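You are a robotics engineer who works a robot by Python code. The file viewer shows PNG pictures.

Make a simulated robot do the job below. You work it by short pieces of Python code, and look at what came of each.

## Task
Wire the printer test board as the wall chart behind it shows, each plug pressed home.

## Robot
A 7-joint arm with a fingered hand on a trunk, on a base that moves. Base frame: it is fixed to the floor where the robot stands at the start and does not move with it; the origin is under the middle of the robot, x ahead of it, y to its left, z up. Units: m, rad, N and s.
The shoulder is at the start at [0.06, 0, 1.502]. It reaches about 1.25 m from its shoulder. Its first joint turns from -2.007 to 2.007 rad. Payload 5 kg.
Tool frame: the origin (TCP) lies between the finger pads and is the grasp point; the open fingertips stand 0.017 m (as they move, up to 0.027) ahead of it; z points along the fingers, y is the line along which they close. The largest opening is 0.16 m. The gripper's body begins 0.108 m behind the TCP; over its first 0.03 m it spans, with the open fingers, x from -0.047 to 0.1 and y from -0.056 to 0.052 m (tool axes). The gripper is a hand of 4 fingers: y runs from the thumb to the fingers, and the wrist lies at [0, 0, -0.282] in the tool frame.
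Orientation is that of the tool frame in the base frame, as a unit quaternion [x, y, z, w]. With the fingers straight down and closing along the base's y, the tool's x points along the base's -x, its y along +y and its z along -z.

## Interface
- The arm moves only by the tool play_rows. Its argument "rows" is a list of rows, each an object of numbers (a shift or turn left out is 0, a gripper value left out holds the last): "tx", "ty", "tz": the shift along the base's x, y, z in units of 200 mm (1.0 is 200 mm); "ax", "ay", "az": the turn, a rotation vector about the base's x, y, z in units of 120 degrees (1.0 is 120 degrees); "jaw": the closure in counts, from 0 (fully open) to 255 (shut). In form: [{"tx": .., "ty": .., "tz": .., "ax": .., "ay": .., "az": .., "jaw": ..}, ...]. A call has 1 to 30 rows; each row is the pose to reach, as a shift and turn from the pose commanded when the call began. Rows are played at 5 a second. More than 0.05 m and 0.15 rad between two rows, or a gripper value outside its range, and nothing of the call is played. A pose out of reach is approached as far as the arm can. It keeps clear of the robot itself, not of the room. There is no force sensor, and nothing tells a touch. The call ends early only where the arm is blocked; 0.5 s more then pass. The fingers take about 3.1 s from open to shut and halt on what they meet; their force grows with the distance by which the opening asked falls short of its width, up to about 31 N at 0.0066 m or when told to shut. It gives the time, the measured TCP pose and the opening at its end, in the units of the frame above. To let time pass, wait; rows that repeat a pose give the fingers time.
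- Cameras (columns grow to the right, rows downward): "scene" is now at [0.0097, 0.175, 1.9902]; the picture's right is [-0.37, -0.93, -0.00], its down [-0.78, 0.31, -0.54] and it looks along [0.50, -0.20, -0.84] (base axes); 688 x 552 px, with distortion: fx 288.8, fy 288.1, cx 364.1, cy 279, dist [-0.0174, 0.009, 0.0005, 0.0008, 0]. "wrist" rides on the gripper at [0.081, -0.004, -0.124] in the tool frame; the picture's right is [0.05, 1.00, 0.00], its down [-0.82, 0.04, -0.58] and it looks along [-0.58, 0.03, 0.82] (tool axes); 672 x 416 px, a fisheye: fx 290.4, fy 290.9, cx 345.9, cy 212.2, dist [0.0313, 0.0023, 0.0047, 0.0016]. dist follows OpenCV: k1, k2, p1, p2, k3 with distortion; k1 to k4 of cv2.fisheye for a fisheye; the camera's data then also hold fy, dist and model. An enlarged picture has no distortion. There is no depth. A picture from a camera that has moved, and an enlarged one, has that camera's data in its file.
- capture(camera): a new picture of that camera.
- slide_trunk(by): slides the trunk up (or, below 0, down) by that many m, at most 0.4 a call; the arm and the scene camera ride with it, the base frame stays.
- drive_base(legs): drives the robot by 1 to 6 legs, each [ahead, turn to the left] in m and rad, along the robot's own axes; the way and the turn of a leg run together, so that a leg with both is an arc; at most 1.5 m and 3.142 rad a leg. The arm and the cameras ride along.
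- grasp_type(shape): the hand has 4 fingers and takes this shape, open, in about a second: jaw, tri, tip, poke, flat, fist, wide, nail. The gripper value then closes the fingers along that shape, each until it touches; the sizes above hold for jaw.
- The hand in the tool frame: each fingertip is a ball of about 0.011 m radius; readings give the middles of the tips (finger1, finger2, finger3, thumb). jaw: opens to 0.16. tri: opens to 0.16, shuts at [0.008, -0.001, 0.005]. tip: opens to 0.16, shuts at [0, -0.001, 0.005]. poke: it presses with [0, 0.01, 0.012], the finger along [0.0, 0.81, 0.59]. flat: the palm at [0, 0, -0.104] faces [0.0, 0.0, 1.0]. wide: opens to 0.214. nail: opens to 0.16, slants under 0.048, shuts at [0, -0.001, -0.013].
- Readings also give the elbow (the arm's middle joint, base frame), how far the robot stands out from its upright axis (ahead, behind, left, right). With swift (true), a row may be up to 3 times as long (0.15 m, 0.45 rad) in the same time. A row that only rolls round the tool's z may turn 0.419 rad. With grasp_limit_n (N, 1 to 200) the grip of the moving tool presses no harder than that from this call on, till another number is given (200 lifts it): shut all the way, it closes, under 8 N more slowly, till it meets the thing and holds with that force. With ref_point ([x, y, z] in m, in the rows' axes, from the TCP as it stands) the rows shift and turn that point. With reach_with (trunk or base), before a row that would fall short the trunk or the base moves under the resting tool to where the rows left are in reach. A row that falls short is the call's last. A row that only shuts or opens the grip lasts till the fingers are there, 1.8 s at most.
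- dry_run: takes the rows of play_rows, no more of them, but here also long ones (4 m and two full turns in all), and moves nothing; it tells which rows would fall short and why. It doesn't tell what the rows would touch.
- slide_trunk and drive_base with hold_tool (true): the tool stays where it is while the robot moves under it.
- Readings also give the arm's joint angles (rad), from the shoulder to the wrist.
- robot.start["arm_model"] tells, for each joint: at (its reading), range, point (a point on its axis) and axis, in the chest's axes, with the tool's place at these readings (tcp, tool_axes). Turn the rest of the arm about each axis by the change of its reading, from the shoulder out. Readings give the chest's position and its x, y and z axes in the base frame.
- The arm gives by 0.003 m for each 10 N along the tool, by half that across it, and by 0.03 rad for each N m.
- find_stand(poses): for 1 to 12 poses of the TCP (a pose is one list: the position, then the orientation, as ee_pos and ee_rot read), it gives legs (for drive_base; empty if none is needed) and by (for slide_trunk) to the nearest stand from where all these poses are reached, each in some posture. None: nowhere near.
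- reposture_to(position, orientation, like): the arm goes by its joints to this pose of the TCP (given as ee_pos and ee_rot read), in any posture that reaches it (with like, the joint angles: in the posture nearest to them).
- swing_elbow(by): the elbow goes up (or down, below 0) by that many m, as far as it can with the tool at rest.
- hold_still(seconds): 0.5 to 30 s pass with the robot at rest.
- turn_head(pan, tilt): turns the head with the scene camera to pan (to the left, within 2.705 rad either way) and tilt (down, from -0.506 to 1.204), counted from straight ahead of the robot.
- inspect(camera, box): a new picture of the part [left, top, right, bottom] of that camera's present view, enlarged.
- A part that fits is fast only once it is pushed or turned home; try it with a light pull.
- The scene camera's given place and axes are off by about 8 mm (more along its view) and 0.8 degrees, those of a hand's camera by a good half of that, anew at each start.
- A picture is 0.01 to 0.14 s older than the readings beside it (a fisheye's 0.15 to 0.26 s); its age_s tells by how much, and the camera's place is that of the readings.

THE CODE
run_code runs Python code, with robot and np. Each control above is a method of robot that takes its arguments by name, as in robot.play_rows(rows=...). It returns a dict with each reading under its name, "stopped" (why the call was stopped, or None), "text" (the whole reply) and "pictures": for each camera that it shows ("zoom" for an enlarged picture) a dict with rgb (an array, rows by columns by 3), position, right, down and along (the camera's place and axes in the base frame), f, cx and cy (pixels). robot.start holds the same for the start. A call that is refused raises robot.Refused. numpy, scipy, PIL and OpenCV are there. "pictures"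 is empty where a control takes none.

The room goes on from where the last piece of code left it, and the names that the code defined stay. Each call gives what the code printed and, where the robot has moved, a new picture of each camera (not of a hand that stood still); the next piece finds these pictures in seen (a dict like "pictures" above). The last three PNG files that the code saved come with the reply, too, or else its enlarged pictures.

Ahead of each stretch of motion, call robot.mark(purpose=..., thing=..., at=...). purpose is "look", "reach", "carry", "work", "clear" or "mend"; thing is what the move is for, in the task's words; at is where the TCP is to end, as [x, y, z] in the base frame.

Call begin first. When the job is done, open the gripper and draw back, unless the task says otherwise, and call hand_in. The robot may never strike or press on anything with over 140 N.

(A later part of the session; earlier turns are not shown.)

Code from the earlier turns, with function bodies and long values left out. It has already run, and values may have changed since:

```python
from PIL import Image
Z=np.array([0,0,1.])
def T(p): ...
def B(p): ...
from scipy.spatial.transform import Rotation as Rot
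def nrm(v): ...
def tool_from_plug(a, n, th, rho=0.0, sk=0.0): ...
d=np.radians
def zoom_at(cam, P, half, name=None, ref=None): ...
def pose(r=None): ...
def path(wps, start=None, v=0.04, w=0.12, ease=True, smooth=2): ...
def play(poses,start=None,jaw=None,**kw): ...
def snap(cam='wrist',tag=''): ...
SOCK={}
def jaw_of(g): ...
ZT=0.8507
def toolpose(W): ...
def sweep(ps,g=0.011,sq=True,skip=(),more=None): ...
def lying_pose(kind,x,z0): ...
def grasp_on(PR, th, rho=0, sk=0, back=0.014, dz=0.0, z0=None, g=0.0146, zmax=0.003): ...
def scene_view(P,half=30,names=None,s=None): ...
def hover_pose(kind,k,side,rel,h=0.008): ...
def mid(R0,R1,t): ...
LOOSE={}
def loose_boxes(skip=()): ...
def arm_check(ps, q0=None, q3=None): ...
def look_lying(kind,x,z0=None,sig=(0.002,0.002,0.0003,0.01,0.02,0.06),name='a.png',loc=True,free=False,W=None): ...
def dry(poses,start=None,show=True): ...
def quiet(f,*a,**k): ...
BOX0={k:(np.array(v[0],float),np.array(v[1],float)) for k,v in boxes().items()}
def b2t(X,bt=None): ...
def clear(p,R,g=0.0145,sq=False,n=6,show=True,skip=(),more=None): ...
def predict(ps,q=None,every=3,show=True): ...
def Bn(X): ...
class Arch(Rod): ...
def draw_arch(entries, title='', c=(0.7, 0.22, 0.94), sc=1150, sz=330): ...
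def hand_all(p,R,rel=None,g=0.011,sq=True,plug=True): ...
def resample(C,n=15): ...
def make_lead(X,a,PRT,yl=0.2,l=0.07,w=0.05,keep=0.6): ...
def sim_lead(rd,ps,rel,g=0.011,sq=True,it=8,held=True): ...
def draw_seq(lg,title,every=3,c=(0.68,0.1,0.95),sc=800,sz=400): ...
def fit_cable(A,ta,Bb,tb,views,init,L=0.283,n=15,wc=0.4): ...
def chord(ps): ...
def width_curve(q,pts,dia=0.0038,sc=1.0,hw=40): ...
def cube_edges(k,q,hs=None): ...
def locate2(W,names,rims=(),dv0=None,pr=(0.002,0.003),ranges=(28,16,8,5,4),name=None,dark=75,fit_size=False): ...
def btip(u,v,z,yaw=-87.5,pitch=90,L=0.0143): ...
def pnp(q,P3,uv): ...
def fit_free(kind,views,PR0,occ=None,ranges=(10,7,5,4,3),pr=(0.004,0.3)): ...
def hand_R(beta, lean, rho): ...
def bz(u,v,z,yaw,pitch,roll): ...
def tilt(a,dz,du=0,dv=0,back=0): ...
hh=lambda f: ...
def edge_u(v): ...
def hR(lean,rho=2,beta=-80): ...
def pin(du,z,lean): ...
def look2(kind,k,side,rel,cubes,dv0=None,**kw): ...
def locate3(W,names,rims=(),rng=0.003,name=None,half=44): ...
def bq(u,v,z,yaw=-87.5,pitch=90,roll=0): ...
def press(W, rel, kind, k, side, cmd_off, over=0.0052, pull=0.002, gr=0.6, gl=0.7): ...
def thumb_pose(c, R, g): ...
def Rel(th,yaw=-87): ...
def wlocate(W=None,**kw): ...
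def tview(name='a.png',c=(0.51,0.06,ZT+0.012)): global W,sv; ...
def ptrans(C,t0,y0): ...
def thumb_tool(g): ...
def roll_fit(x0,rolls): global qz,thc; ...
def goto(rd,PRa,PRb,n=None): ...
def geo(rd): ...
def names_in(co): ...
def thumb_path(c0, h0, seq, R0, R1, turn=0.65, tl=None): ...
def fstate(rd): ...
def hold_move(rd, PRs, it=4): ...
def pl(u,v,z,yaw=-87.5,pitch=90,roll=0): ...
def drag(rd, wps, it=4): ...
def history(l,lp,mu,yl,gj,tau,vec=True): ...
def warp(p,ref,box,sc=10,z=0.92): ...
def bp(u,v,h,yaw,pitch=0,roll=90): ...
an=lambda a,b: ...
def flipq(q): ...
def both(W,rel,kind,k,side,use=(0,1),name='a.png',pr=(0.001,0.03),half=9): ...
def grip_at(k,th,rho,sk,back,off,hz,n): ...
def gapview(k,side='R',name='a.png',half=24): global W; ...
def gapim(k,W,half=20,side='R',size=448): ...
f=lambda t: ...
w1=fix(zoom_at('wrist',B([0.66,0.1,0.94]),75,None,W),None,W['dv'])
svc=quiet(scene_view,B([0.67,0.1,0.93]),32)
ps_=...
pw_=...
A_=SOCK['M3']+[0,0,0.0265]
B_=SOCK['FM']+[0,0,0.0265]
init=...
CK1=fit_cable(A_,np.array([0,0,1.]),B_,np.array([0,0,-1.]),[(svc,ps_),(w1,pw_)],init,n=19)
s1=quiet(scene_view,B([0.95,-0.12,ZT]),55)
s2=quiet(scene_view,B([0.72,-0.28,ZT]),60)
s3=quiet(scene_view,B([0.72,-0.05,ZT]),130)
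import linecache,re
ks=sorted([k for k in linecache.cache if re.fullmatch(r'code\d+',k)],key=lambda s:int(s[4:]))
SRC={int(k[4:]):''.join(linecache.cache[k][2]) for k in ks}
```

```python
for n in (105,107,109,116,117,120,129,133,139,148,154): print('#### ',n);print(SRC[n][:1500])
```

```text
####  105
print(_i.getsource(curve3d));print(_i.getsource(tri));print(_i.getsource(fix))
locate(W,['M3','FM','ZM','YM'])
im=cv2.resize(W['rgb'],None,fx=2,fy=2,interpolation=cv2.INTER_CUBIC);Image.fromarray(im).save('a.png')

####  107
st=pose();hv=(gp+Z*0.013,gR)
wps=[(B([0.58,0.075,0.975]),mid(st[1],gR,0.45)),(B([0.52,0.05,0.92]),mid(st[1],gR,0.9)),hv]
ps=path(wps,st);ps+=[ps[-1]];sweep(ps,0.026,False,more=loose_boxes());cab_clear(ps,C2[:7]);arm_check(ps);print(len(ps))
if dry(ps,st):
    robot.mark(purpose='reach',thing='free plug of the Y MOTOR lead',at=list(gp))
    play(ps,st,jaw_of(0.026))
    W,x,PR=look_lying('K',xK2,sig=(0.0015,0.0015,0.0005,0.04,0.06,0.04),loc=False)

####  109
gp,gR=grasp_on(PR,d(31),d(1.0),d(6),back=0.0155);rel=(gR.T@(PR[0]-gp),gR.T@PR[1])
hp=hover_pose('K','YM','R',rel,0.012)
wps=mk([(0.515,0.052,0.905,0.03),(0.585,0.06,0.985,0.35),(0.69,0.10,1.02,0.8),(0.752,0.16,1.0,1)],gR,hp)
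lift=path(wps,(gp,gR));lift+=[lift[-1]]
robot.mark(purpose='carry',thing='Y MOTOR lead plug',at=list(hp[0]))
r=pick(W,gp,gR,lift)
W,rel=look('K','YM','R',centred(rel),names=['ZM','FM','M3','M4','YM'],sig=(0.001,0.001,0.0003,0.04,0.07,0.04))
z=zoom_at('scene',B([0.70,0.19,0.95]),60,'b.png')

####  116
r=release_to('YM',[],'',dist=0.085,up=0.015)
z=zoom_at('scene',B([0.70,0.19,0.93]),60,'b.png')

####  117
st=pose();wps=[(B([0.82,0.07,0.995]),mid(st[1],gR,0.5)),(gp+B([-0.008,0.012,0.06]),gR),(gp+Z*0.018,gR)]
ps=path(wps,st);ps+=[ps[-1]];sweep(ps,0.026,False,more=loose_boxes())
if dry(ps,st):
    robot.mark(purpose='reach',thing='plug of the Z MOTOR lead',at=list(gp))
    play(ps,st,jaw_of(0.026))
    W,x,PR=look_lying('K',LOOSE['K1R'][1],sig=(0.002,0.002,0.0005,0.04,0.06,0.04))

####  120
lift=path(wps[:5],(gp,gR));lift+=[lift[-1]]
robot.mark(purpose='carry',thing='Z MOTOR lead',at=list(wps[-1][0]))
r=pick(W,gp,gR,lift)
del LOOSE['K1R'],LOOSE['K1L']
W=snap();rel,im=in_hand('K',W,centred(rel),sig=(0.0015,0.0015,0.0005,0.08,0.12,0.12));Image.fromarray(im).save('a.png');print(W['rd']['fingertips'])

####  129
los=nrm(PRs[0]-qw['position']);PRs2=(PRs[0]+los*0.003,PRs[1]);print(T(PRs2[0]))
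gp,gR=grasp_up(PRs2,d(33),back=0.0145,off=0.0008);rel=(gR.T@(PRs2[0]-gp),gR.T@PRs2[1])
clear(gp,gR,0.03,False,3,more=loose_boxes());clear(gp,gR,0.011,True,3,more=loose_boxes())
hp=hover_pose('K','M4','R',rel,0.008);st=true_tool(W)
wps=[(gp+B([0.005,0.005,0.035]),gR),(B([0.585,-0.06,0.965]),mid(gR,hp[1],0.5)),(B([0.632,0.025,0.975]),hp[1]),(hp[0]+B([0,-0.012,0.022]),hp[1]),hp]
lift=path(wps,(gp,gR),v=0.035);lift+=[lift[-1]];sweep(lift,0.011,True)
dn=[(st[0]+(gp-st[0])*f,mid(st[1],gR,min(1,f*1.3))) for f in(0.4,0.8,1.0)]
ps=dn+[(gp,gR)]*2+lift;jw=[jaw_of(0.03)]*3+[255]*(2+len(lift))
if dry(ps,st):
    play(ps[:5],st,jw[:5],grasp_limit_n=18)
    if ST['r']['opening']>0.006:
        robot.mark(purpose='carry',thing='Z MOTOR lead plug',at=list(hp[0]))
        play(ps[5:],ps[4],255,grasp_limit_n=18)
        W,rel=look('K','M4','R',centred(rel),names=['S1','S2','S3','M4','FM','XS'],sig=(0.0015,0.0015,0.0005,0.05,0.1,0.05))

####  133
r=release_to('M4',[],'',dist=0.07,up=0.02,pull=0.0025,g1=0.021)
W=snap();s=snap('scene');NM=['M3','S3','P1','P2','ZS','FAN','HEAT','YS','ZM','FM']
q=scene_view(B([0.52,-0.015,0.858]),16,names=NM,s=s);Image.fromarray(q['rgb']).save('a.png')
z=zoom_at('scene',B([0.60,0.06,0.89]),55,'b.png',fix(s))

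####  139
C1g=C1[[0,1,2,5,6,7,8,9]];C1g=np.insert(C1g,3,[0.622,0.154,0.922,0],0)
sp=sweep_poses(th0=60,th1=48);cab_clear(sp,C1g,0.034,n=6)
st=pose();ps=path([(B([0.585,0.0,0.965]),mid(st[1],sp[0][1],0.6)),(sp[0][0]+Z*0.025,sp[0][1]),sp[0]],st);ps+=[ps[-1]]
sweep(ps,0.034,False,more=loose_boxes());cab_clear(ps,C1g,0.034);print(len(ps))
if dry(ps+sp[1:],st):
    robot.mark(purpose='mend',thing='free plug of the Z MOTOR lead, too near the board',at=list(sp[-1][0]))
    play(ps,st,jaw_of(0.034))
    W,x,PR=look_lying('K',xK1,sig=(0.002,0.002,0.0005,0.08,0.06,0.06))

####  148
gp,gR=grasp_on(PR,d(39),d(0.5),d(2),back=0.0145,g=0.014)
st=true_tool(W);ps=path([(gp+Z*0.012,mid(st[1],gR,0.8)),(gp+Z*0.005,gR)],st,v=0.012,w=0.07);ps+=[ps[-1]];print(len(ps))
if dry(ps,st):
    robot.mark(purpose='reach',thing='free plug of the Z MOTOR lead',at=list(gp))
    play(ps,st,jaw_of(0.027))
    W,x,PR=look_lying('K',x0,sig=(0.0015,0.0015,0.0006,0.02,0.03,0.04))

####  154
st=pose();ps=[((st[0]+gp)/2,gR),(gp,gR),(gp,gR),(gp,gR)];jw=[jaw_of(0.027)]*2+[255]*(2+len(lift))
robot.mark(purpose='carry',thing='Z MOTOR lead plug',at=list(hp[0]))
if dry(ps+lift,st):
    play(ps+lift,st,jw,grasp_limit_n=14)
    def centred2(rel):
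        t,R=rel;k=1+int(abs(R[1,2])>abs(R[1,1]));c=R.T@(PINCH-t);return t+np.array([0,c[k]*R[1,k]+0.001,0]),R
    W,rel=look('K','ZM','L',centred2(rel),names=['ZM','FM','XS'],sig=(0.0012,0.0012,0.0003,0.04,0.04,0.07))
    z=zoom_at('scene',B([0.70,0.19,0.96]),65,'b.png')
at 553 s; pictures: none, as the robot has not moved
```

```python
for n in (203,217,228,236,259,261,267,273,288,291,293,300,313): print('#### ',n);print(SRC[n][:1300])
```

```text
####  203
wps=arc3([-70,-62,-64,-80],[0.963,0.962,0.957,0.952],[25,36,56,82]);ps=path(wps,st,v=0.03,w=0.11);ps+=[ps[-1]];predict(ps,None,6);sweep(ps,0.011,True)
if dry(ps,st):
    robot.mark(purpose='mend',thing='M2 plug of the X MOTOR lead',at=list(hm[0]))
    play(ps,st,255,grasp_limit_n=18)
    W,rel=look('K','M2','R',rel,names=['M2','M3','M4','ZM','FM']);z=zoom_at('scene',B([0.54,0.08,0.87]),45,'b.png')

####  217

release_to('M2',[m1,m2,hov],'X MOTOR lead free plug',dist=0.06,up=0.015,at=gp)
W,x2,PR=look_lying('K',xF,loc=False)

####  228

xg=np.array([0.4714,0.0873,0,d(-107.6),0,0]);PR=lying_pose('K',xg,ZT)
gp,gR=grasp_on(PR,d(44),d(-1),d(-1),back=0.0148);relp=(gR.T@(PR[0]-gp),gR.T@PR[1]);clear(gp,gR,0.024)
w=[(gp+Z*0.02,gR),bp((0.488,0.07,0.93),-105,20),bp((0.545,0.10,1.0),-95,60),bp((0.66,0.16,1.035),-88,88),fr(0.77,0.22,1.02)]
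ps=path(w,(gp,gR),v=0.035);sweep(ps[1:]);print(len(ps))
robot.mark(purpose='reach',thing='X MOTOR lead free plug',at=list(gp))
r=pick(W,gp,gR,ps[:1])
robot.mark(purpose='carry',thing='X MOTOR lead plug to the X MOTOR socket',at=list(hover_pose('K','XM','R',relp)[0]))
if dry(ps[1:],ps[0]): play(ps[1:],ps[0],255)
W=snap();rel,im=in_hand('K',W,centred(relp));Image.fromarray(im).save('a.png')
S=scene_view(B([0.70,0.22,0.95]),half=45);Image.fromarray(S['rgb']).save('b.png')

####  236

w=routes['Q4'][:5];ps=path(w,v=0.035);sweep(ps);print(chord(ps))
robot.mark(purpose='carry',thing='X MOTOR lead plug to the X MOTOR socket',at=list(hp[0]))
if dry(ps): play(ps,None,255)
W=snap();rel,im=in_hand('K',W,rel);Image.fromarray(im).save('c.png')
S=scene_view(B([0.72,0.2,0.93]),half=50);Image.fromarray(S['rgb']).save('b.png');seat_views(['M1','M2','YM'])

####  259

ps=psa;print(np.round([np.linalg.norm(plugT(p,R,relz)[0]-plugT(p,R,relz)[1][:,0]*0.026-SOCK['M2']-[0,0,0.04]) for p,R in ps],3))
robot.mark(purpose='mend',thing='lay the X MOTOR lead free plug flat on the front strip',at=list(ps[-1][0]))
if dry(ps): play(ps,None,255)
W=snap();Wz=zoom_at('wrist',pose()[0],56,None,W);q=fix(Wz);P,R=toolpose(W)
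PRh=fit_free('K',[q],(P+R@relz[0],R@relz[1]),ranges=(12,8,6,4,3));rz2=(R.T@(PRh[0]-P),R.T@PRh[1]);ft=np.array(W['rd']['fingertips']);print('tips in plug',np.round((ft[[3,1]]-rz2[0])@rz2[1]*1000,1))
S=scene_view(B([0.55,0.10,0.90]),half=48)
Image.fromarray(np.hstack([overlay(q,place('K',*PRh),size=548),S['rgb']])).save('a.png');seat_views(['M1','M2','YM'],name='b.png')

####  261

ps=ps[:11]+[ps[10]]
robot.mark(purpose='mend',thing='let the X MOTOR lead plug down on the front strip',at=list(ps[-1][0]))
play(ps,None,[jaw_of(0.024)]*2+[jaw_of(0.028)]*(len(ps)-2))
W=snap();S=scene_view(B([0.53,0.08,0.88]),half=40);Image.fromarray(S['rgb']).save('a.png')
Wz=zoom_at('wrist',B([0.478,0.04,0.87]),60,None,W);Image.fromarray(Wz['rgb']).save('b.png')

####  267

mm=np.linalg.norm(PRs[0]+Z*0.02-q4['position'])/q4['f'];PRs2=(PRs[0]+(q4['right']*-8+q4['down']*9)*mm,PRs[1]);sh=PRs2[0]-PRs[0];sh-=PRs[1][:,0]*(sh[2]/PRs[1][2,0]);PRs2=(PRs[0]+sh,PRs[1]);print(T(sh))
gp,gR=grasp_up(PRs2,d(-39),0,d(2),back=0.0135,off=0);st=true_tool(W)
dr=-gR[:,0].copy();dr[2]=0;dr=nrm(dr);L=0.0135+0.0143
hh=lambda f:max(L*np.cos(f)+0.0025*abs(np.sin(f)),(L-0.0025)*np.cos(f)+0.00405*abs(np.sin(f)))
f0=d(-22);c0=gp+gR@PINCH;print('pinch height',c0[2]-ZT,hh(f0));drag=[]
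for f in np.linspace(f0,d(47),8)[1:]:
    drag.append((gp+dr*(L*(np.sin(f)-np.sin(f0))*1.06+0.0008)+Z*(hh(f)-hh(f0)-0.0012),gR))
ps=[((st[0]+gp)/2,gR),(gp,gR),(gp,gR),(gp,gR),(gp,gR)]+[(gp-Z*0.0012+dr*0.001,gR)]+drag+[drag[-1],(drag[-1][0]+Z*0.004,gR),(drag[-1][0]+Z*0.012,gR)]
sweep(ps[4:],0.012,True);print(dry(ps,st))
robot.mark(purpose='mend',thing='swivel the X MOTOR lead plug in the pinch',at=list(ps[-1][0]))
play(ps,st,[jaw_of(0.034),jaw_of(0.026),jaw_of(0.022)]+[255]*(len(ps)-3),grasp_limit_n=5)
W=snap();Wz=zoom_at('wrist',pose()[0],56,None,W);Image.fromarray((255*(Wz['rgb']/255.)**0.7).astype(np.uint8)).save('a.png')

####  273

w=[h1,bq(0.665,-0.045,0.94,-100,60),bq(0.74,-0.055,0.942,-78,52),bq(0.805,-0.005,0.944,-68,52),bq(0.845,0.08,0.947,-66,62),bq(0.845,0.155,0.955,-72,76),bq(0.825,0.22,0.962,-78,87),bq(0.785,0.272,0.955,-85,90)]
ps=path(w,v=0.04,w=0.14);sweep(ps,more=loose_boxes());print(chord(ps).max(),len(ps));predict(ps,show=False);cab_clear(ps,XY,0.011,True)
robot.mark(purpose='carry',thing='X MOTOR lead plug to the X MOTOR socket',at=list(hp[0]))
if dry(ps): play(ps,None,255,grasp_limit_n=14)
W=snap();rel,im=in_hand('K',W,rel);S=scene_view(B([0.72,0.23,0.93]),half=45);Image.fromarray(im).save('a.png');Image.fromarray(S['rgb']).save('b.png')

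####  288

gp,gR=quiet(grasp_on,PRk,d(42),d(0),d(-4),back=0.0145);p0,R0=pose()
ps=path([(B([0.68,0.12,1.035]),mid(R0,gR,0.2)),(B([0.56,-0.2,1.0]),mid(R0,gR,0.75)),(gp+Z*0.06,gR),(gp+Z*0.028,gR)]);ps+=[ps[-1]]
sweep(ps,0.026,False,more=loose_boxes());predict(ps,every=5);print(len(ps))
robot.mark(purpose='reach',thing='black lead plug for M3',at=list(gp))
if dry(ps): play(ps,None,jaw_of(0.026))
W,xk,PRk=look_lying('K',xk,sig=(0.004,0.004,0.0003,0.01,0.02,0.1))

####  291

rl=-4;w=[(gp+Z*0.025+B([0,0.004,0]),gR),bq(0.51,-0.30,0.98,-102,15,rl*0.5),bq(0.50,-0.19,1.10,-96,13,rl),bq(0.487,-0.10,1.175,-92,13,rl),bq(0.483,-0.055,1.19,-90,13,rl)]
ps=path(w,(gp,gR),v=0.038);ps=ps+[ps[-1]]
robot.mark(purpose='reach',thing='black lead plug for M3',at=list(gp))
pick(W,gp,gR,ps[:1],g_open=0.025)
robot.mark(purpose='carry',thing='black lead: bring its free plug over the front strip',at=list(ps[-1][0]))
if dry(ps[1:],ps[0]): play(ps[1:],ps[0],255)
del LOOSE['K1R'],LOOSE['K1L']
time.sleep(2.5)
W=snap();rel,im=in_hand('K',W,centred(rel));Image.fromarray(im).save('a.png')
S=scene_view(B([0.49,0.02,0.92]),half=40);Image.fromarray(S['rgb']).save('b.png')

####  293

w=[bq(0.481,-0.046,1.158,-90,13,-4),bq(0.482,-0.055,1.135,-89,13,-4),bq(0.495,-0.108,1.08,-85,13,-3),bq(0.555,-0.198,0.992,-76,13),bq(0.62,-0.243,0.947,-72,15)]
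ps=path(w,v=0.03);sweep(ps,more=loose_boxes());predict(ps,show=False);print(len(ps))
robot.mark(purpose='carry',thing='black lead plug to M3, laying its free plug on the front strip',at=list(hover_pose('K','M3','R',rel)[0]))
if dry(ps): play(ps,None,255)
S=scene_view(B([0.53,-0.07,0.88]),half=50);Image.fromarray(S['rgb']).save('b.png')

####  300
robot.mark(purpose='carry',thing='feed motor lead, plug for M3',at=list(hp[0]))
play(ps[:15],st,255)
s=snap('scene');q=fix(s)
p=zoom_at('scene',B([0.55,0.08,0.87]),70,'a.png',q)
####  313
release_to('M3',wps,'feed motor plug',dist=0.055,up=0.02)
time.sleep(0.4)
W,x2,PR2=look_lying('K',xK)
P,R=true_tool(W);ft=np.array(W['rd']['fingertips']);print('thumb',T(P+R@ft[3]),'f2',T(P+R@ft[1]),ft)
seat_views(['M1','M2','M3','YM','XM'],'b.png')
at 553 s; pictures: none, as the robot has not moved
```

```python
lb=loose_boxes(('K3R',))
for u,v,yw in[(0.96,-0.22,-90),(0.96,-0.22,-100),(0.96,-0.22,-110),(0.95,-0.22,-100),(0.955,-0.22,-80),(0.945,-0.22,-110)]:
    PR_=lying_pose('K',np.array([u,v,0,d(yw),0,0]),ZT);res=[]
    for th in (65,75,85,95,105,115):
        for rho in(-2,0):
            g_=quiet(grasp_on,PR_,d(th),d(rho),0,back=0.011)
            c=[o for o in clear(*g_,0.022,False,show=False,more=lb) if not(o[1] in('thtip','f2tip') and o[2]=='table')]
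            c2=[o for o in clear(g_[0]+Z*0.004,g_[1],0.012,True,show=False,more=lb) if not(o[1] in('thtip','f2tip') and o[2]=='table')]
            res.append((c[0][0],th,rho,c[:2],c2[0]))
    res.sort(reverse=True);print((u,v,yw),res[0],res[1][:3])
tl=np.array([0,-0.015-0.0129-0.0005,0.0036]);res=[]
for beta in (45,55,65,75,85):
    for lean in(-50,-40,-30,-20):
        for rho in(10,15,20):
            R_=hand_R(beta,lean,rho);p_=B([1.0165,-0.158,ZT+0.0136])-R_@tl
            c=[o for o in clear(p_,R_,0.03,False,show=False,more=loose_boxes()) if o[1]!='thtip']
            res.append((c[0][0],beta,lean,rho,c[:3]))
res.sort(reverse=True)
for o in res[:8]: print(o)
```

```text
(0.96, -0.22, -90) (2.7, 105, -2, [(2.7, 'thpip', 'backwall'), (4.6, 'f3tip', 'heat')], (-5.1, 'f1tip', 'table')) (2.1, 115, -2)
(0.96, -0.22, -100) (0.7, 105, 0, [(0.7, 'f1tip', 'board'), (1.6, 'thpip', 'backwall')], (-2.0, 'f1tip', 'table')) (0.1, 95, -2)
(0.96, -0.22, -110) (0.9, 95, 0, [(0.9, 'thpip', 'backwall'), (2.3, 'f1tip', 'board')], (-10.2, 'f1tip', 'board')) (-1.9, 95, -2)
(0.95, -0.22, -100) (3.6, 95, 0, [(3.6, 'f1tip', 'board'), (4.2, 'f3tip', 'heat')], (-7.1, 'f3tip', 'board')) (0.4, 105, 0)
(0.955, -0.22, -80) (7.4, 105, -2, [(7.4, 'thpip', 'backwall'), (7.9, 'f3tip', 'board')], (-5.5, 'f3tip', 'board')) (7.2, 95, 0)
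(0.945, -0.22, -110) (2.3, 95, 0, [(2.3, 'f1tip', 'board'), (5.2, 'f1tip', 'heat')], (-12.7, 'f1tip', 'board')) (2.3, 85, 0)
(8.7, 65, -50, 20, [(8.7, 'f2tip', 'K3R'), (8.8, 'f2tip', 'K3Rb'), (14.2, 'thpip', 'B1R')])
(8.6, 75, -40, 20, [(8.6, 'f2tip', 'K3Rb'), (9.3, 'cam', 'backwall'), (10.0, 'f2tip', 'K3R')])
(8.0, 85, -40, 20, [(8.0, 'f1tip', 'backwall'), (9.3, 'thpip', 'B1R'), (9.7, 'f2tip', 'K3Rb')])
(6.4, 75, -50, 20, [(6.4, 'thpip', 'B1R'), (8.9, 'f2tip', 'K3Rb'), (10.3, 'f2tip', 'K3R')])
(5.6, 85, -40, 15, [(5.6, 'f2tip', 'K3Rb'), (8.6, 'f1tip', 'backwall'), (9.2, 'f2tip', 'K3R')])
(5.3, 55, -50, 20, [(5.3, 'thdip', 'backwall'), (7.7, 'f2tip', 'K3R'), (10.0, 'f2tip', 'K3Rb')])
(4.5, 75, -50, 15, [(4.5, 'f2tip', 'K3Rb'), (7.9, 'f2tip', 'K3R'), (8.4, 'thpip', 'B1R')])
(4.5, 55, -50, 15, [(4.5, 'f2tip', 'K3R'), (6.2, 'f2tip', 'K3Rb'), (15.4, 'f2tip', 'table')])
at 553 s; pictures: none, as the robot has not moved
```

```python
print({k:np.round(v,3).tolist() for k,v in BOX0.items() if k in('board','heat','fan','pcb')})
print('board corners now',[np.round(b2t(np.array([[x_,y_,0.866]]))[0],3).tolist() for x_ in (BOX0['board'][0][0],BOX0['board'][1][0]) for y_ in (BOX0['board'][0][1],BOX0['board'][1][1])] if 'b2t' in globals() else None)
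lb=loose_boxes(('K3R','B1R'))
def gscore(u,v,yw,ths,rhos=(0,),back=0.0145,lb=lb):
    PR_=lying_pose('K',np.array([u,v,0,d(yw),0,0]),ZT);res=[]
    for th in ths:
        for rho in rhos:
            g_=quiet(grasp_on,PR_,d(th),d(rho),0,back=back)
            c=[o for o in clear(*g_,0.021,False,show=False,more=lb) if not(o[1] in('thtip','f2tip','f3tip') and o[2]=='table' and o[0]>-0.5)]
            res.append((c[0][0],th,rho,c[0][1:]))
    res.sort(reverse=True);return res[0]
for yw in(-75,-65,-55,-45):
  for u,v in[(0.995,-0.195),(0.98,-0.195),(0.965,-0.195),(0.98,-0.22),(0.965,-0.22),(0.95,-0.22)]:
    print(yw,u,v,'low',gscore(u,v,yw,(50,),(1.5,)),'any',gscore(u,v,yw,(60,70,80,90)))
```

```text
{'board': [[0.577, -0.222, 0.805], [0.864, 0.319, 0.867]], 'pcb': [[0.589, -0.126, 0.805], [0.675, 0.224, 0.872]], 'fan': [[0.79, -0.138, 0.8], [0.832, -0.096, 0.879]], 'heat': [[0.793, -0.192, 0.8], [0.83, -0.154, 0.871]]}
board corners now [[0.577, -0.223, 0.866], [0.553, 0.317, 0.866], [0.864, -0.211, 0.866], [0.84, 0.33, 0.866]]
-75 0.995 -0.195 low (-21.1, 50, 1.5, ('thpip', 'backwall')) any (-22.1, 60, 0, ('thpip', 'backwall'))
-75 0.98 -0.195 low (-14.8, 50, 1.5, ('f3tip', 'board')) any (-9.3, 70, 0, ('thpip', 'backwall'))
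-75 0.965 -0.195 low (-14.8, 50, 1.5, ('f3tip', 'board')) any (1.0, 90, 0, ('thpip', 'backwall'))
-75 0.98 -0.22 low (-14.8, 50, 1.5, ('f3tip', 'board')) any (-9.3, 70, 0, ('thpip', 'backwall'))
-75 0.965 -0.22 low (-14.8, 50, 1.5, ('f3tip', 'board')) any (1.0, 90, 0, ('thpip', 'backwall'))
-75 0.95 -0.22 low (-14.8, 50, 1.5, ('f3tip', 'board')) any (5.0, 90, 0, ('f3tip', 'board'))
-65 0.995 -0.195 low (-13.8, 50, 1.5, ('f3tip', 'board')) any (-12.6, 60, 0, ('thpip', 'backwall'))
-65 0.98 -0.195 low (-14.8, 50, 1.5, ('f3tip', 'board')) any (-5.0, 80, 0, ('thpip', 'backwall'))
-65 0.965 -0.195 low (-14.8, 50, 1.5, ('f3tip', 'board')) any (5.0, 90, 0, ('f3tip', 'board'))
-65 0.98 -0.22 low (-9.0, 50, 1.5, ('f3dip', 'board')) any (-1.2, 70, 0, ('thpip', 'backwall'))
-65 0.965 -0.22 low (-9.0, 50, 1.5, ('f3dip', 'board')) any (9.9, 80, 0, ('f3tip', 'board'))
-65 0.95 -0.22 low (-9.0, 50, 1.5, ('f3dip', 'board')) any (14.7, 90, 0, ('f3tip', 'board'))
-55 0.995 -0.195 low (-5.5, 50, 1.5, ('f3dip', 'board')) any (-1.9, 60, 0, ('thpip', 'backwall'))
-55 0.98 -0.195 low (-9.0, 50, 1.5, ('f3dip', 'board')) any (3.4, 70, 0, ('f3d', 'board'))
-55 0.965 -0.195 low (-9.0, 50, 1.5, ('f3dip', 'board')) any (8.4, 80, 0, ('f3tip', 'board'))
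-55 0.98 -0.22 low (4.9, 50, 1.5, ('f3m', 'board')) any (9.9, 60, 0, ('f3dip', 'board'))
-55 0.965 -0.22 low (4.5, 50, 1.5, ('f3m', 'board')) any (18.0, 80, 0, ('thpip', 'backwall'))
-55 0.95 -0.22 low (4.2, 50, 1.5, ('f3m', 'board')) any (22.3, 80, 0, ('f3dip', 'board'))
-45 0.995 -0.195 low (6.9, 50, 1.5, ('f3dip', 'board')) any (9.5, 60, 0, ('thpip', 'backwall'))
-45 0.98 -0.195 low (2.7, 50, 1.5, ('f3m', 'board')) any (13.0, 70, 0, ('f3dip', 'board'))
-45 0.965 -0.195 low (2.4, 50, 1.5, ('f3m', 'board')) any (14.0, 80, 0, ('cam', 'backwall'))
-45 0.98 -0.22 low (12.3, 50, 1.5, ('f3pip', 'board')) any (17.9, 70, 0, ('cam', 'backwall'))
-45 0.965 -0.22 low (11.6, 50, 1.5, ('f3pip', 'board')) any (25.2, 70, 0, ('f2dip', 'R1F'))
-45 0.95 -0.22 low (11.6, 50, 1.5, ('f3pip', 'board')) any (21.0, 60, 0, ('f3pip', 'board'))
at 553 s; pictures: none, as the robot has not moved
```

```python
qn=flipq([0.457,0.482,0.74,2.457,1.986,-0.812,1.201])
PR_=lying_pose('K',np.array([0.5,-0.28,0,d(-90),0,0]),ZT);g_=quiet(grasp_on,PR_,d(40),0,0,back=0.015);rel=(g_[1].T@(PR_[0]-g_[0]),g_[1].T@PR_[1])
st_=(B([0.554,-0.03,1.02]),Rel(66,-86))
print('to pick');q1=predict(path([g_],st_),qn,every=20)
print('old arc');q2=predict(path([bq(0.62,-0.243,0.947,-72,15),bq(0.655,-0.19,0.963,-72,26),bq(0.695,-0.09,0.962,-66,38),bq(0.68,0.012,0.957,-68,58),bq(0.636,0.075,0.952,-80,82),hover_pose('K','M4','R',rel)],g_),q1,every=3)
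print('yaw up');q3=predict(path([bq(0.5,-0.25,1.0,-80,25),bq(0.5,-0.16,1.10,-40,50),bq(0.5,-0.08,1.12,20,50),bq(0.49,-0.0,1.12,70,50)],g_),q1,every=3)
```

```text
to pick
0 [ 0.44  0.5   0.71  2.47 -1.21  0.82 -1.9 ] [ 0.4  -0.09  1.68] 
9 [ 0.4   0.99  0.25  2.45 -1.93  1.16 -1.33] [ 0.56 -0.16  1.49] 
  elbow max v -0.09 max u 0.56  min q6 0.82  q7 -1.90..-1.33  q5 -1.93..-1.21
old arc
0 [ 0.41  0.94  0.27  2.46 -1.93  1.12 -1.39] [ 0.55 -0.16  1.52] 
3 [ 0.49  0.66  0.34  2.43 -1.88  0.81 -1.81] [ 0.46 -0.14  1.62] 
6 [ 0.57  0.59  0.52  2.27 -1.36  0.62 -2.38] [ 0.42 -0.15  1.65] 
9 [ 0.68  0.69  0.76  2.17 -1.01  0.65 -2.71] [ 0.44 -0.19  1.62] 
12 [ 0.82  0.85  0.96  2.13 -0.76  0.68 -2.86] [ 0.44 -0.26  1.57] 
15 [ 1.    1.01  1.07  2.18 -0.61  0.61 -2.91] [ 0.42 -0.34  1.5 ] 
18 [ 1.06  1.16  1.01  2.22 -0.61  0.44 -2.91] [ 0.41 -0.39  1.43] 
  elbow max v -0.14 max u 0.55  min q6 0.44  q7 -2.91..-1.39  q5 -1.93..-0.59
yaw up
0 [ 0.43  0.91  0.27  2.49 -1.94  1.1  -1.38] [ 0.54 -0.16  1.53] 
3 [ 0.66  0.43  0.37  2.57 -1.66  0.59 -2.02] [ 0.35 -0.14  1.69] ERR 0.007
6 [ 1.07  0.21  0.71  2.56 -1.02  0.42 -3.  ] [ 0.24 -0.1   1.73] 
9 [ 1.67  1.22  1.82  2.49 -1.26  1.48 -3.  ] [ 0.15 -0.47  1.43] 
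12 [ 1.39  1.71  2.09  2.48 -1.24  2.01 -3.  ] [ 0.28 -0.48  1.21] ERR 0.016
15 [ 1.24  1.66  2.13  2.55 -1.17  2.01 -3.  ] [ 0.35 -0.46  1.23] ERR 0.055
18 [ 1.05  1.61  2.16  2.57 -1.07  2.01 -3.  ] [ 0.43 -0.41  1.26] ERR 0.092
21 [ 0.84  1.58  2.19  2.57 -0.97  2.01 -3.  ] [ 0.51 -0.35  1.27] ERR 0.131
24 [ 0.61  1.57  2.25  2.57 -0.84  2.01 -3.  ] [ 0.58 -0.26  1.28] ERR 0.173
27 [ 0.38  1.59  2.38  2.57 -0.67  2.01 -3.  ] [ 0.63 -0.16  1.27] ERR 0.215
28 [ 0.35  1.6   2.41  2.57 -0.64  2.01 -3.  ] [ 0.63 -0.14  1.27] ERR 0.221
  elbow max v -0.10 max u 0.63  min q6 0.42  q7 -3.00..-1.38  q5 -1.94..-0.64
at 553 s; pictures: none, as the robot has not moved
```

```python
xK3=LOOSE['K3R'][1];PR3=lying_pose('K',xK3,ZT)
def diag_grasp(PR,psi,th,rho=0,g=0.0265,hth=0.0134,shift=(0,0)):
    # pinch across the body's diagonal: hand turned psi (CCW) from the plug's heading
    a=PR[1][:,0].copy();a[2]=0;a=nrm(a);c=PR[0]-PR[1][:,0]*0.00995;a2=Rot.from_rotvec(Z*d(psi)).apply(a);R=tool_from_plug(a2,Z,d(th),d(rho),0)
    tt=R@np.array([0,-g/2-0.0139,0.0042]);ff=R@np.array([0,g/2+0.0097,0.006]);p=c-((tt+ff)/2+R[:,1]*0.0011)+a2*shift[0]+R[:,1]*shift[1]
    p=p+Z*max(ZT+hth-(p+tt)[2],ZT+0.0112-(p+ff)[2]);return p,R
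lb=loose_boxes(('K3R',))
for psi in(42,47,52,57):
    for th in(45,50,55,60):
        g_=diag_grasp(PR3,psi,th,1.0);c=[o for o in clear(*g_,0.029,False,show=False,more=lb) if not(o[1] in('thtip','f2tip') and o[2]=='table')]
        print(psi,th,c[:4])
gD=diag_grasp(PR3,52,52,1.0);st=pose()
ps=path([(B([0.82,0.03,1.02]),mid(st[1],gD[1],0.3)),(B([0.92,-0.12,0.98]),mid(st[1],gD[1],0.8)),(gD[0]+Z*0.03,gD[1])]);q1=predict(ps);print(dry(ps))
```

```text
42 45 [(-6.0, 'thpip', 'backwall'), (-2.6, 'f3tip', 'table'), (9.1, 'f3tip', 'R1F'), (12.8, 'f3dip', 'board')]
42 50 [(-8.5, 'thpip', 'backwall'), (0.4, 'f3tip', 'table'), (9.6, 'f3tip', 'R1F'), (13.1, 'f3dip', 'board')]
42 55 [(-11.1, 'thpip', 'backwall'), (3.5, 'f3tip', 'table'), (9.8, 'f3tip', 'R1F'), (12.9, 'cam', 'backwall')]
42 60 [(-13.8, 'thpip', 'backwall'), (3.7, 'cam', 'backwall'), (6.5, 'f3tip', 'table'), (10.1, 'f3tip', 'R1F')]
47 45 [(-2.6, 'f3tip', 'table'), (-1.9, 'f3tip', 'R1F'), (-0.1, 'thpip', 'backwall'), (13.3, 'f3tip', 'R1Fb')]
47 50 [(-2.8, 'thpip', 'backwall'), (-1.5, 'f3tip', 'R1F'), (0.4, 'f3tip', 'table'), (13.8, 'f3tip', 'R1Fb')]
47 55 [(-5.6, 'thpip', 'backwall'), (-1.3, 'f3tip', 'R1F'), (3.5, 'f3tip', 'table'), (13.8, 'cam', 'backwall')]
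47 60 [(-8.6, 'thpip', 'backwall'), (-0.8, 'f3tip', 'R1F'), (3.7, 'cam', 'backwall'), (6.5, 'f3tip', 'table')]
52 45 [(-11.5, 'f3tip', 'R1F'), (-2.6, 'f3tip', 'table'), (3.7, 'f3tip', 'R1Fb'), (4.0, 'thtip', 'backwall')]
52 50 [(-11.2, 'f3tip', 'R1F'), (0.4, 'f3tip', 'table'), (3.0, 'thdip', 'backwall'), (4.2, 'f3tip', 'R1Fb')]
52 55 [(-10.7, 'f3tip', 'R1F'), (-0.1, 'thpip', 'backwall'), (3.5, 'f3tip', 'table'), (5.0, 'f3tip', 'R1Fb')]
52 60 [(-7.6, 'f3tip', 'R1F'), (-3.3, 'thpip', 'backwall'), (3.7, 'cam', 'backwall'), (6.1, 'f3tip', 'R1Fb')]
57 45 [(-16.8, 'f3tip', 'R1F'), (-3.8, 'f3tip', 'R1Fb'), (-2.6, 'f3tip', 'table'), (6.0, 'thtip', 'backwall')]
57 50 [(-13.8, 'f3tip', 'R1F'), (-3.2, 'f3tip', 'R1Fb'), (0.4, 'f3tip', 'table'), (5.9, 'thtip', 'backwall')]
57 55 [(-10.7, 'f3tip', 'R1F'), (-1.9, 'f3tip', 'R1Fb'), (3.5, 'f3tip', 'table'), (4.8, 'thdip', 'backwall')]
57 60 [(-7.6, 'f3tip', 'R1F'), (-0.0, 'f3tip', 'R1Fb'), (2.2, 'thpip', 'backwall'), (3.8, 'cam', 'backwall')]
0 [ 0.44  1.26  1.08  1.4   2.37 -1.61 -0.84] [ 0.6  -0.17  1.39] 
3 [ 0.56  1.1   1.08  1.55  2.24 -1.4  -0.69] [ 0.56 -0.21  1.46] 
6 [ 0.65  1.01  1.01  1.67  2.04 -1.15 -0.49] [ 0.52 -0.23  1.5 ] 
9 [ 0.66  0.98  0.88  1.73  1.73 -0.92 -0.15] [ 0.51 -0.23  1.51] 
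12 [ 0.61  1.08  0.75  1.66  1.35 -0.83  0.23] [ 0.54 -0.23  1.46] 
14 [ 0.58  1.15  0.71  1.6   1.22 -0.83  0.35] [ 0.56 -0.23  1.43] 
  elbow max v -0.17 max u 0.60  min q6 -1.61  q7 -0.84..0.35  q5 1.22..2.37
True
at 553 s; pictures: scene, wrist
```

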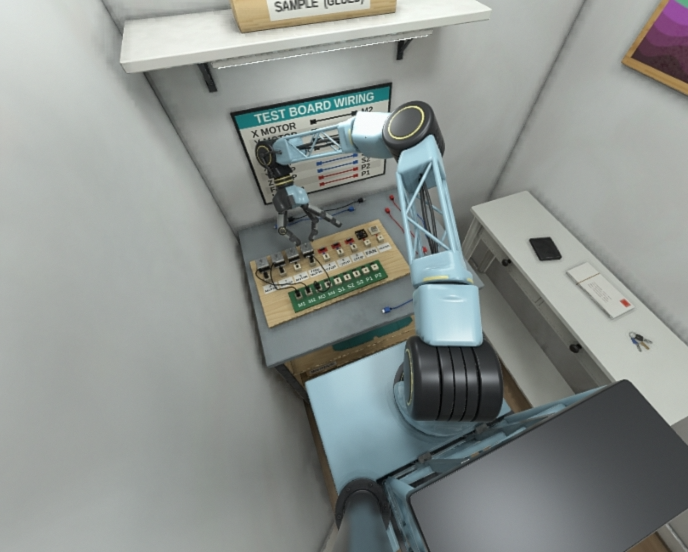

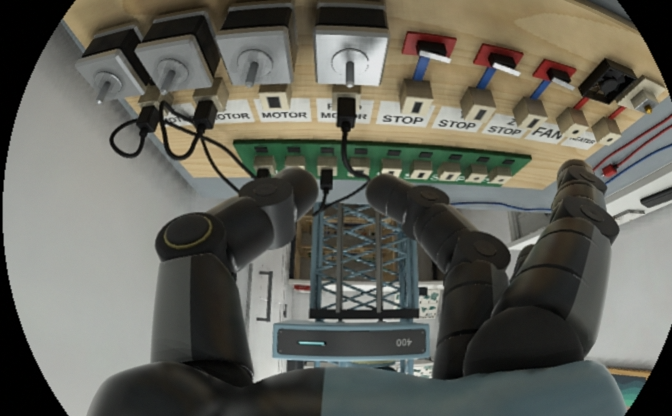

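```python
gK=0.030;tl=np.array([0,-gK/2-0.0125,0.0036])
RK0=hand_R(70,-45,19)
def thp(u,v,h,R): return B([u,v,ZT+h])-R@tl,R
for q_ in (thp(1.016,-0.152,0.0137,RK0),thp(1.008,-0.15,0.045,RK0)): clear(*q_,gK,False,more=loose_boxes())
hv=thp(1.006,-0.150,0.042,RK0);st=pose()
ps=path([(B([0.81,0.04,1.02]),mid(st[1],RK0,0.35)),(B([0.91,-0.10,0.985]),mid(st[1],RK0,0.85)),hv]);ps+=[ps[-1]]
q1=predict(ps);sweep(ps,gK,False,more=loose_boxes());arm_check(ps);ok=dry(ps);print(len(ps),ok)
if ok:
    robot.mark(purpose='reach',thing='Z MOTOR lead plug at the back wall',at=list(thp(1.016,-0.152,0.0137,RK0)[0]))
    r=play(ps,None,jaw_of(gK));print(r['fingertips'])
    W,x2,PR=look_lying('K',xK3,sig=(0.002,0.002,0.0003,0.02,0.02,0.03))
    p=zoom_at('wrist',B([1.0,-0.16,ZT]),110,'b.png',W)
```

```text
[(0.2, 'thtip', 'table'), (5.4, 'f2tip', 'K3R'), (5.5, 'thtip', 'backwall'), (7.6, 'f2tip', 'K3Rb'), (12.0, 'thtip', 'K3R'), (17.6, 'thpip', 'B1R')]
   [(13.5, 'thtip', 'backwall'), (26.8, 'thtip', 'K3R'), (28.5, 'cam', 'backwall'), (29.7, 'thdip', 'B1R'), (31.5, 'thtip', 'table'), (32.1, 'f2tip', 'backwall')]
0 [ 0.43  1.26  1.08  1.41  2.36 -1.61 -0.84] [ 0.6  -0.16  1.39] 
3 [ 0.53  1.09  1.08  1.61  2.19 -1.4  -0.72] [ 0.56 -0.19  1.47] 
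6 [ 0.6   0.98  1.03  1.77  1.93 -1.18 -0.54] [ 0.53 -0.21  1.51] 
9 [ 0.62  0.95  0.91  1.86  1.52 -1.   -0.23] [ 0.51 -0.21  1.52] 
12 [ 0.61  1.05  0.8   1.82  1.12 -0.97  0.04] [ 0.54 -0.23  1.48] 
15 [ 0.59  1.18  0.74  1.7   0.91 -0.96  0.15] [ 0.56 -0.24  1.41] 
16 [ 0.59  1.18  0.74  1.7   0.91 -0.96  0.15] [ 0.56 -0.24  1.41] 
  elbow max v -0.16 max u 0.60  min q6 -1.61  q7 -0.84..0.15  q5 0.91..2.36
  min clearance [((15.5, 'thtip', 'backwall'), 15), ((15.5, 'thtip', 'backwall'), 16), ((23.4, 'thtip', 'backwall'), 14)]
  wrist max z near shelf 1.294 max u 0.928 max v 0.123
17 True
t 556.9 stop None uvz [ 0.9957 -0.1754  0.9033] gap 0.0294 q [0.564, 1.154, 0.686, 1.698, 0.923, -0.927, 0.178] elbow [ 0.56 -0.23  1.43] chest z 1.2538
 err mm [ 0.7 -2.7 -0.8] rot [0.0007 0.0031 0.0034]
[[0.0298, 0.1243, -0.0147], [-0.0003, 0.0251, 0.0062], [-0.0296, 0.1244, -0.0149], [0.0002, -0.0267, 0.004]]
cam  dv [0. 0. 0. 0. 0. 0.] sd [1. 1. 1.]
search 0.78 (next 0.78) [ -0.2   2.    0.1  11.3 -14.7   6.1]
search 0.77 (next 0.77) [-0.   0.  -0.1 -2.  -4.  -0.2]
plug front [ 0.9996 -0.1949  0.8576] yaw,pitch,roll [-90.7  -1.1   0.5] lift mm -0.6
at 557 s; pictures: scene, wrist, a.png, b.png
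```

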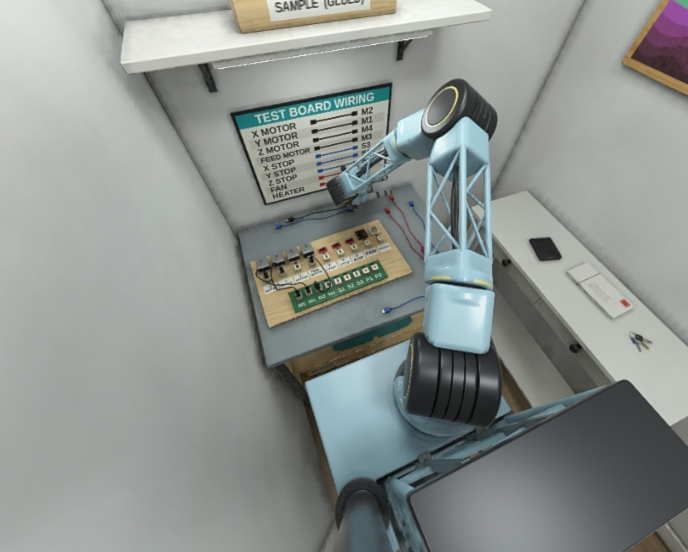

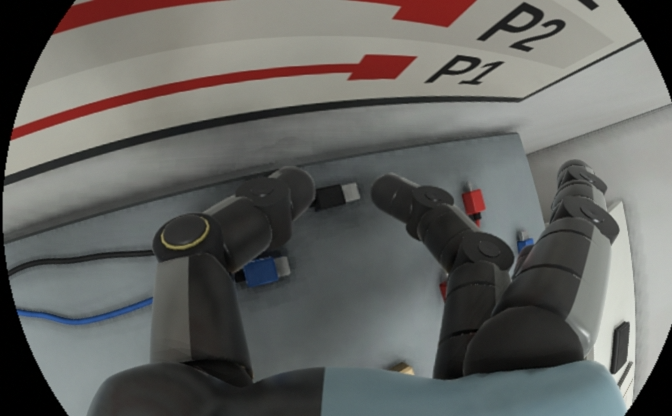

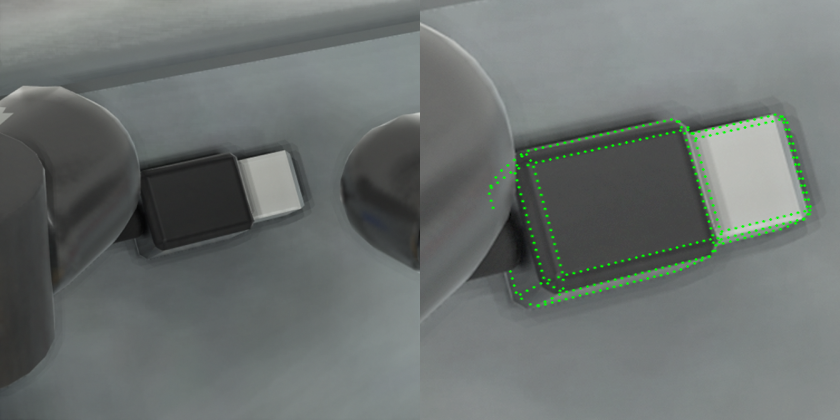

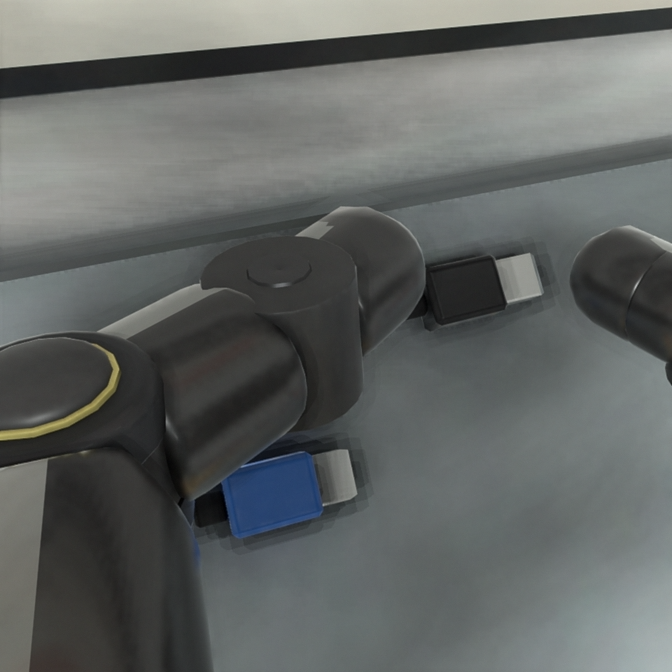

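```python
tl=np.array([0,-0.0267,0.004]);RK1=hand_R(45,-42,15)
seq=[(1.0115,-0.153,0.029,0),(1.014,-0.155,0.018,0),(1.0143,-0.156,0.0143,0),(1.009,-0.161,0.0141,0.05),(1.000,-0.170,0.0141,0.3),(0.991,-0.180,0.0141,0.6),(0.983,-0.189,0.0141,0.88),(0.979,-0.193,0.0141,1),(0.979,-0.193,0.0141,1)]
ps=[thp(u,v,h,mid(RK0,RK1,f)) for u,v,h,f in seq]
for q_ in ps: print([o for o in clear(*q_,gK,False,show=False,more=loose_boxes(('K3R',))) if not(o[1]=='thtip' and o[2]=='table')][:3])
ok=dry(ps)
if ok:
    robot.mark(purpose='work',thing='Z MOTOR lead plug: rake it off the wall',at=list(ps[-1][0]))
    r=play(ps,None,jaw_of(gK))
    W=snap();p=zoom_at('wrist',B([0.96,-0.2,ZT]),100,'b.png',W)
```

```text
[(10.0, 'thtip', 'backwall'), (20.2, 'thdip', 'B1R'), (25.0, 'cam', 'backwall')]
[(7.5, 'thtip', 'backwall'), (17.6, 'thdip', 'B1R'), (21.7, 'thdip', 'B1Rb')]
[(7.2, 'thtip', 'backwall'), (15.4, 'thpip', 'B1R'), (19.4, 'f2tip', 'table')]
[(11.2, 'thpip', 'B1R'), (12.5, 'thtip', 'backwall'), (16.1, 'thdip', 'B1Rb')]
[(8.9, 'thpip', 'B1R'), (10.3, 'thdip', 'B1Rb'), (18.0, 'f2tip', 'table')]
[(8.6, 'thdip', 'B1Rb'), (9.5, 'thpip', 'B1R'), (16.9, 'f2tip', 'table')]
[(10.6, 'thpip', 'B1R'), (12.2, 'thdip', 'B1Rb'), (15.9, 'f2tip', 'table')]
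[(10.9, 'thpip', 'B1R'), (14.5, 'thm', 'B1Rb'), (15.6, 'f2tip', 'table')]
[(10.9, 'thpip', 'B1R'), (14.5, 'thm', 'B1Rb'), (15.6, 'f2tip', 'table')]
t 559.0 stop None uvz [ 0.9602 -0.2088  0.8765] gap 0.0299 q [0.541, 1.222, 0.721, 1.588, 1.199, -1.131, 0.328] elbow [ 0.58 -0.22  1.39] chest z 1.2516
 err mm [ 0.8 -0.   1.9] rot [ 0.0024 -0.0048 -0.0024]
at 559 s; pictures: scene, wrist, b.png
```

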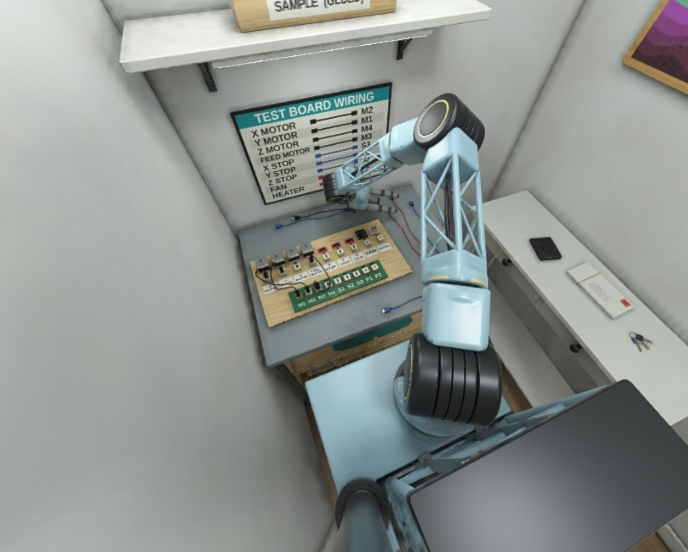

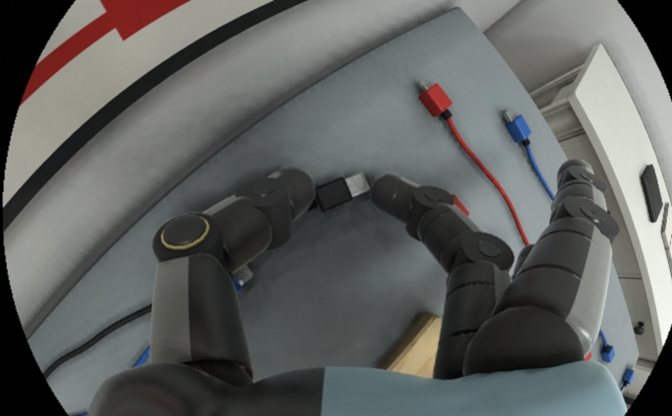

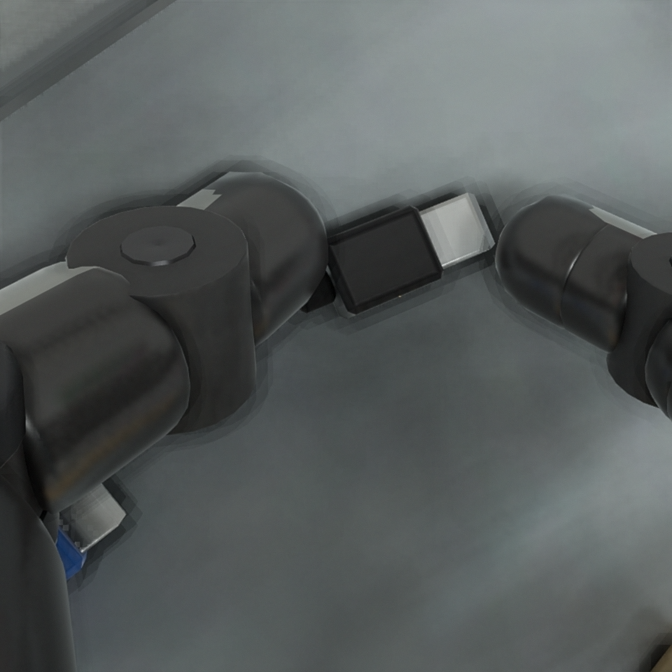

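```python
W,x2,PR=look_lying('K',np.array([0.954,-0.221,0,d(-112),0,0]),sig=(0.003,0.003,0.0003,0.1,0.02,0.05),loc=False)
P,R=toolpose(W);print('thumb',T(P+R@np.array(W['rd']['fingertips'][3])))
lb=loose_boxes(('K3R',))
for du,dv in((0,0),(0,-0.015),(-0.005,-0.025),(0,-0.03)):
  for yw in(-110,-95,-85,-75):
    c_=T(PR[0]-PR[1][:,0]*0.010)[:2]+[du,dv];f_=c_+0.010*np.array([np.cos(d(yw)),np.sin(d(yw))])
    print(du,dv,yw,gscore(f_[0],f_[1],yw,(55,65,75,85,95,105),back=0.010,lb=lb))
```

```text
search 0.69 (next 0.67) [ -4.3  -4.1   0.2  14.3 -30.9  65.1]
search 0.73 (next 0.73) [ 0.1 -0.3 -0.  50.2 -7.3 -0.1]
plug front [ 0.96   -0.2191  0.8568] yaw,pitch,roll [-108.3   -2.2    3.6] lift mm -2.1
thumb [ 0.9787 -0.1933  0.867 ]
0 0 -110 (1.8, 95, 0, ('thpip', 'backwall'))
0 0 -95 (-0.8, 105, 0, ('thpip', 'backwall'))
0 0 -85 (-1.6, 85, 0, ('thpip', 'backwall'))
0 0 -75 (0.3, 85, 0, ('thpip', 'backwall'))
0 -0.015 -110 (1.8, 95, 0, ('thpip', 'backwall'))
0 -0.015 -95 (-0.8, 105, 0, ('thpip', 'backwall'))
0 -0.015 -85 (-1.6, 85, 0, ('thpip', 'backwall'))
0 -0.015 -75 (2.6, 75, 0, ('thpip', 'backwall'))
-0.005 -0.025 -110 (5.2, 95, 0, ('f1tip', 'board'))
-0.005 -0.025 -95 (4.2, 105, 0, ('thpip', 'backwall'))
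-0.005 -0.025 -85 (2.6, 95, 0, ('thpip', 'backwall'))
-0.005 -0.025 -75 (7.6, 75, 0, ('thpip', 'backwall'))
0 -0.03 -110 (4.9, 105, 0, ('thpip', 'backwall'))
0 -0.03 -95 (-0.8, 105, 0, ('thpip', 'backwall'))
0 -0.03 -85 (-1.6, 85, 0, ('thpip', 'backwall'))
0 -0.03 -75 (4.6, 65, 0, ('f3dip', 'board'))
at 559 s; pictures: a.png
```

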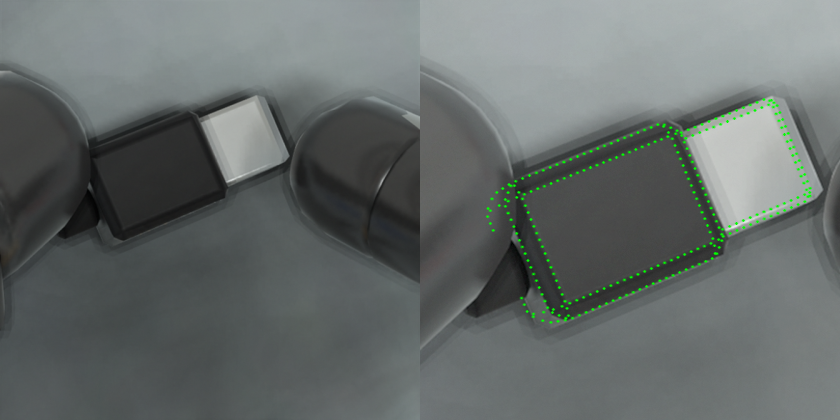

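```python
RK2=hand_R(22,-18,8);P,R=pose();t0=T(P+R@tl);print(t0-[0,0,ZT])
seq=[(0.9755,-0.198,0.0146,0.15),(0.970,-0.206,0.0146,0.45),(0.965,-0.214,0.0146,0.75),(0.9615,-0.219,0.0146,0.95),(0.9605,-0.2205,0.0146,1)]
ps=[thp(u,v,h,mid(R,RK2,f)) for u,v,h,f in seq]
ps=path([ps[1],ps[-1]],None,v=0.008,w=0.11);ps+=[ps[-1]]
for q_ in ps: print(np.round(T(q_[0]+q_[1]@tl),4),[o for o in clear(*q_,gK,False,show=False,more=loose_boxes(('K3R',))) if not(o[1]=='thtip' and o[2]=='table')][:3])
predict(ps);print(dry(ps))
```

```text
[ 0.9799 -0.193   0.0162]
[ 0.9782 -0.1951  0.8665] [(14.6, 'thpip', 'B1R'), (16.3, 'f2tip', 'table'), (18.0, 'thdip', 'B1Rb')]
[ 0.9747 -0.1996  0.8658] [(14.1, 'f2tip', 'table'), (18.5, 'thpip', 'B1R'), (22.4, 'thm', 'B1Rb')]
[ 0.9714 -0.2041  0.8653] [(12.4, 'f2tip', 'table'), (21.6, 'f2tip', 'R1F'), (22.6, 'f2tip', 'R1Fb')]
[ 0.9684 -0.2083  0.8653] [(11.2, 'f2tip', 'table'), (17.1, 'f2tip', 'R1F'), (19.4, 'f2tip', 'R1Fb')]
[ 0.9656 -0.2125  0.8653] [(10.4, 'f2tip', 'table'), (13.5, 'f2tip', 'R1F'), (17.3, 'f2tip', 'R1Fb')]
[ 0.9629 -0.2166  0.8653] [(9.7, 'f2tip', 'table'), (10.9, 'f2tip', 'R1F'), (16.0, 'f2tip', 'R1Fb')]
[ 0.9612 -0.2193  0.8653] [(9.4, 'f2tip', 'table'), (9.8, 'f2tip', 'R1F'), (15.3, 'f2tip', 'R1Fb')]
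[ 0.9605 -0.2205  0.8653] [(9.3, 'f2tip', 'table'), (9.4, 'f2tip', 'R1F'), (15.1, 'f2tip', 'R1Fb')]
[ 0.9605 -0.2205  0.8653] [(9.3, 'f2tip', 'table'), (9.4, 'f2tip', 'R1F'), (15.1, 'f2tip', 'R1Fb')]
0 [ 0.55  1.22  0.74  1.57  1.24 -1.13  0.32] [ 0.58 -0.22  1.39] 
3 [ 0.62  1.26  0.83  1.47  1.49 -1.16  0.24] [ 0.57 -0.25  1.38] 
6 [ 0.67  1.3   0.92  1.35  1.69 -1.21  0.19] [ 0.56 -0.27  1.36] 
8 [ 0.68  1.31  0.92  1.34  1.71 -1.22  0.19] [ 0.56 -0.28  1.36] 
  elbow max v -0.22 max u 0.58  min q6 -1.22  q7 0.19..0.32  q5 1.24..1.71
True
at 559 s; pictures: scene, wrist
```

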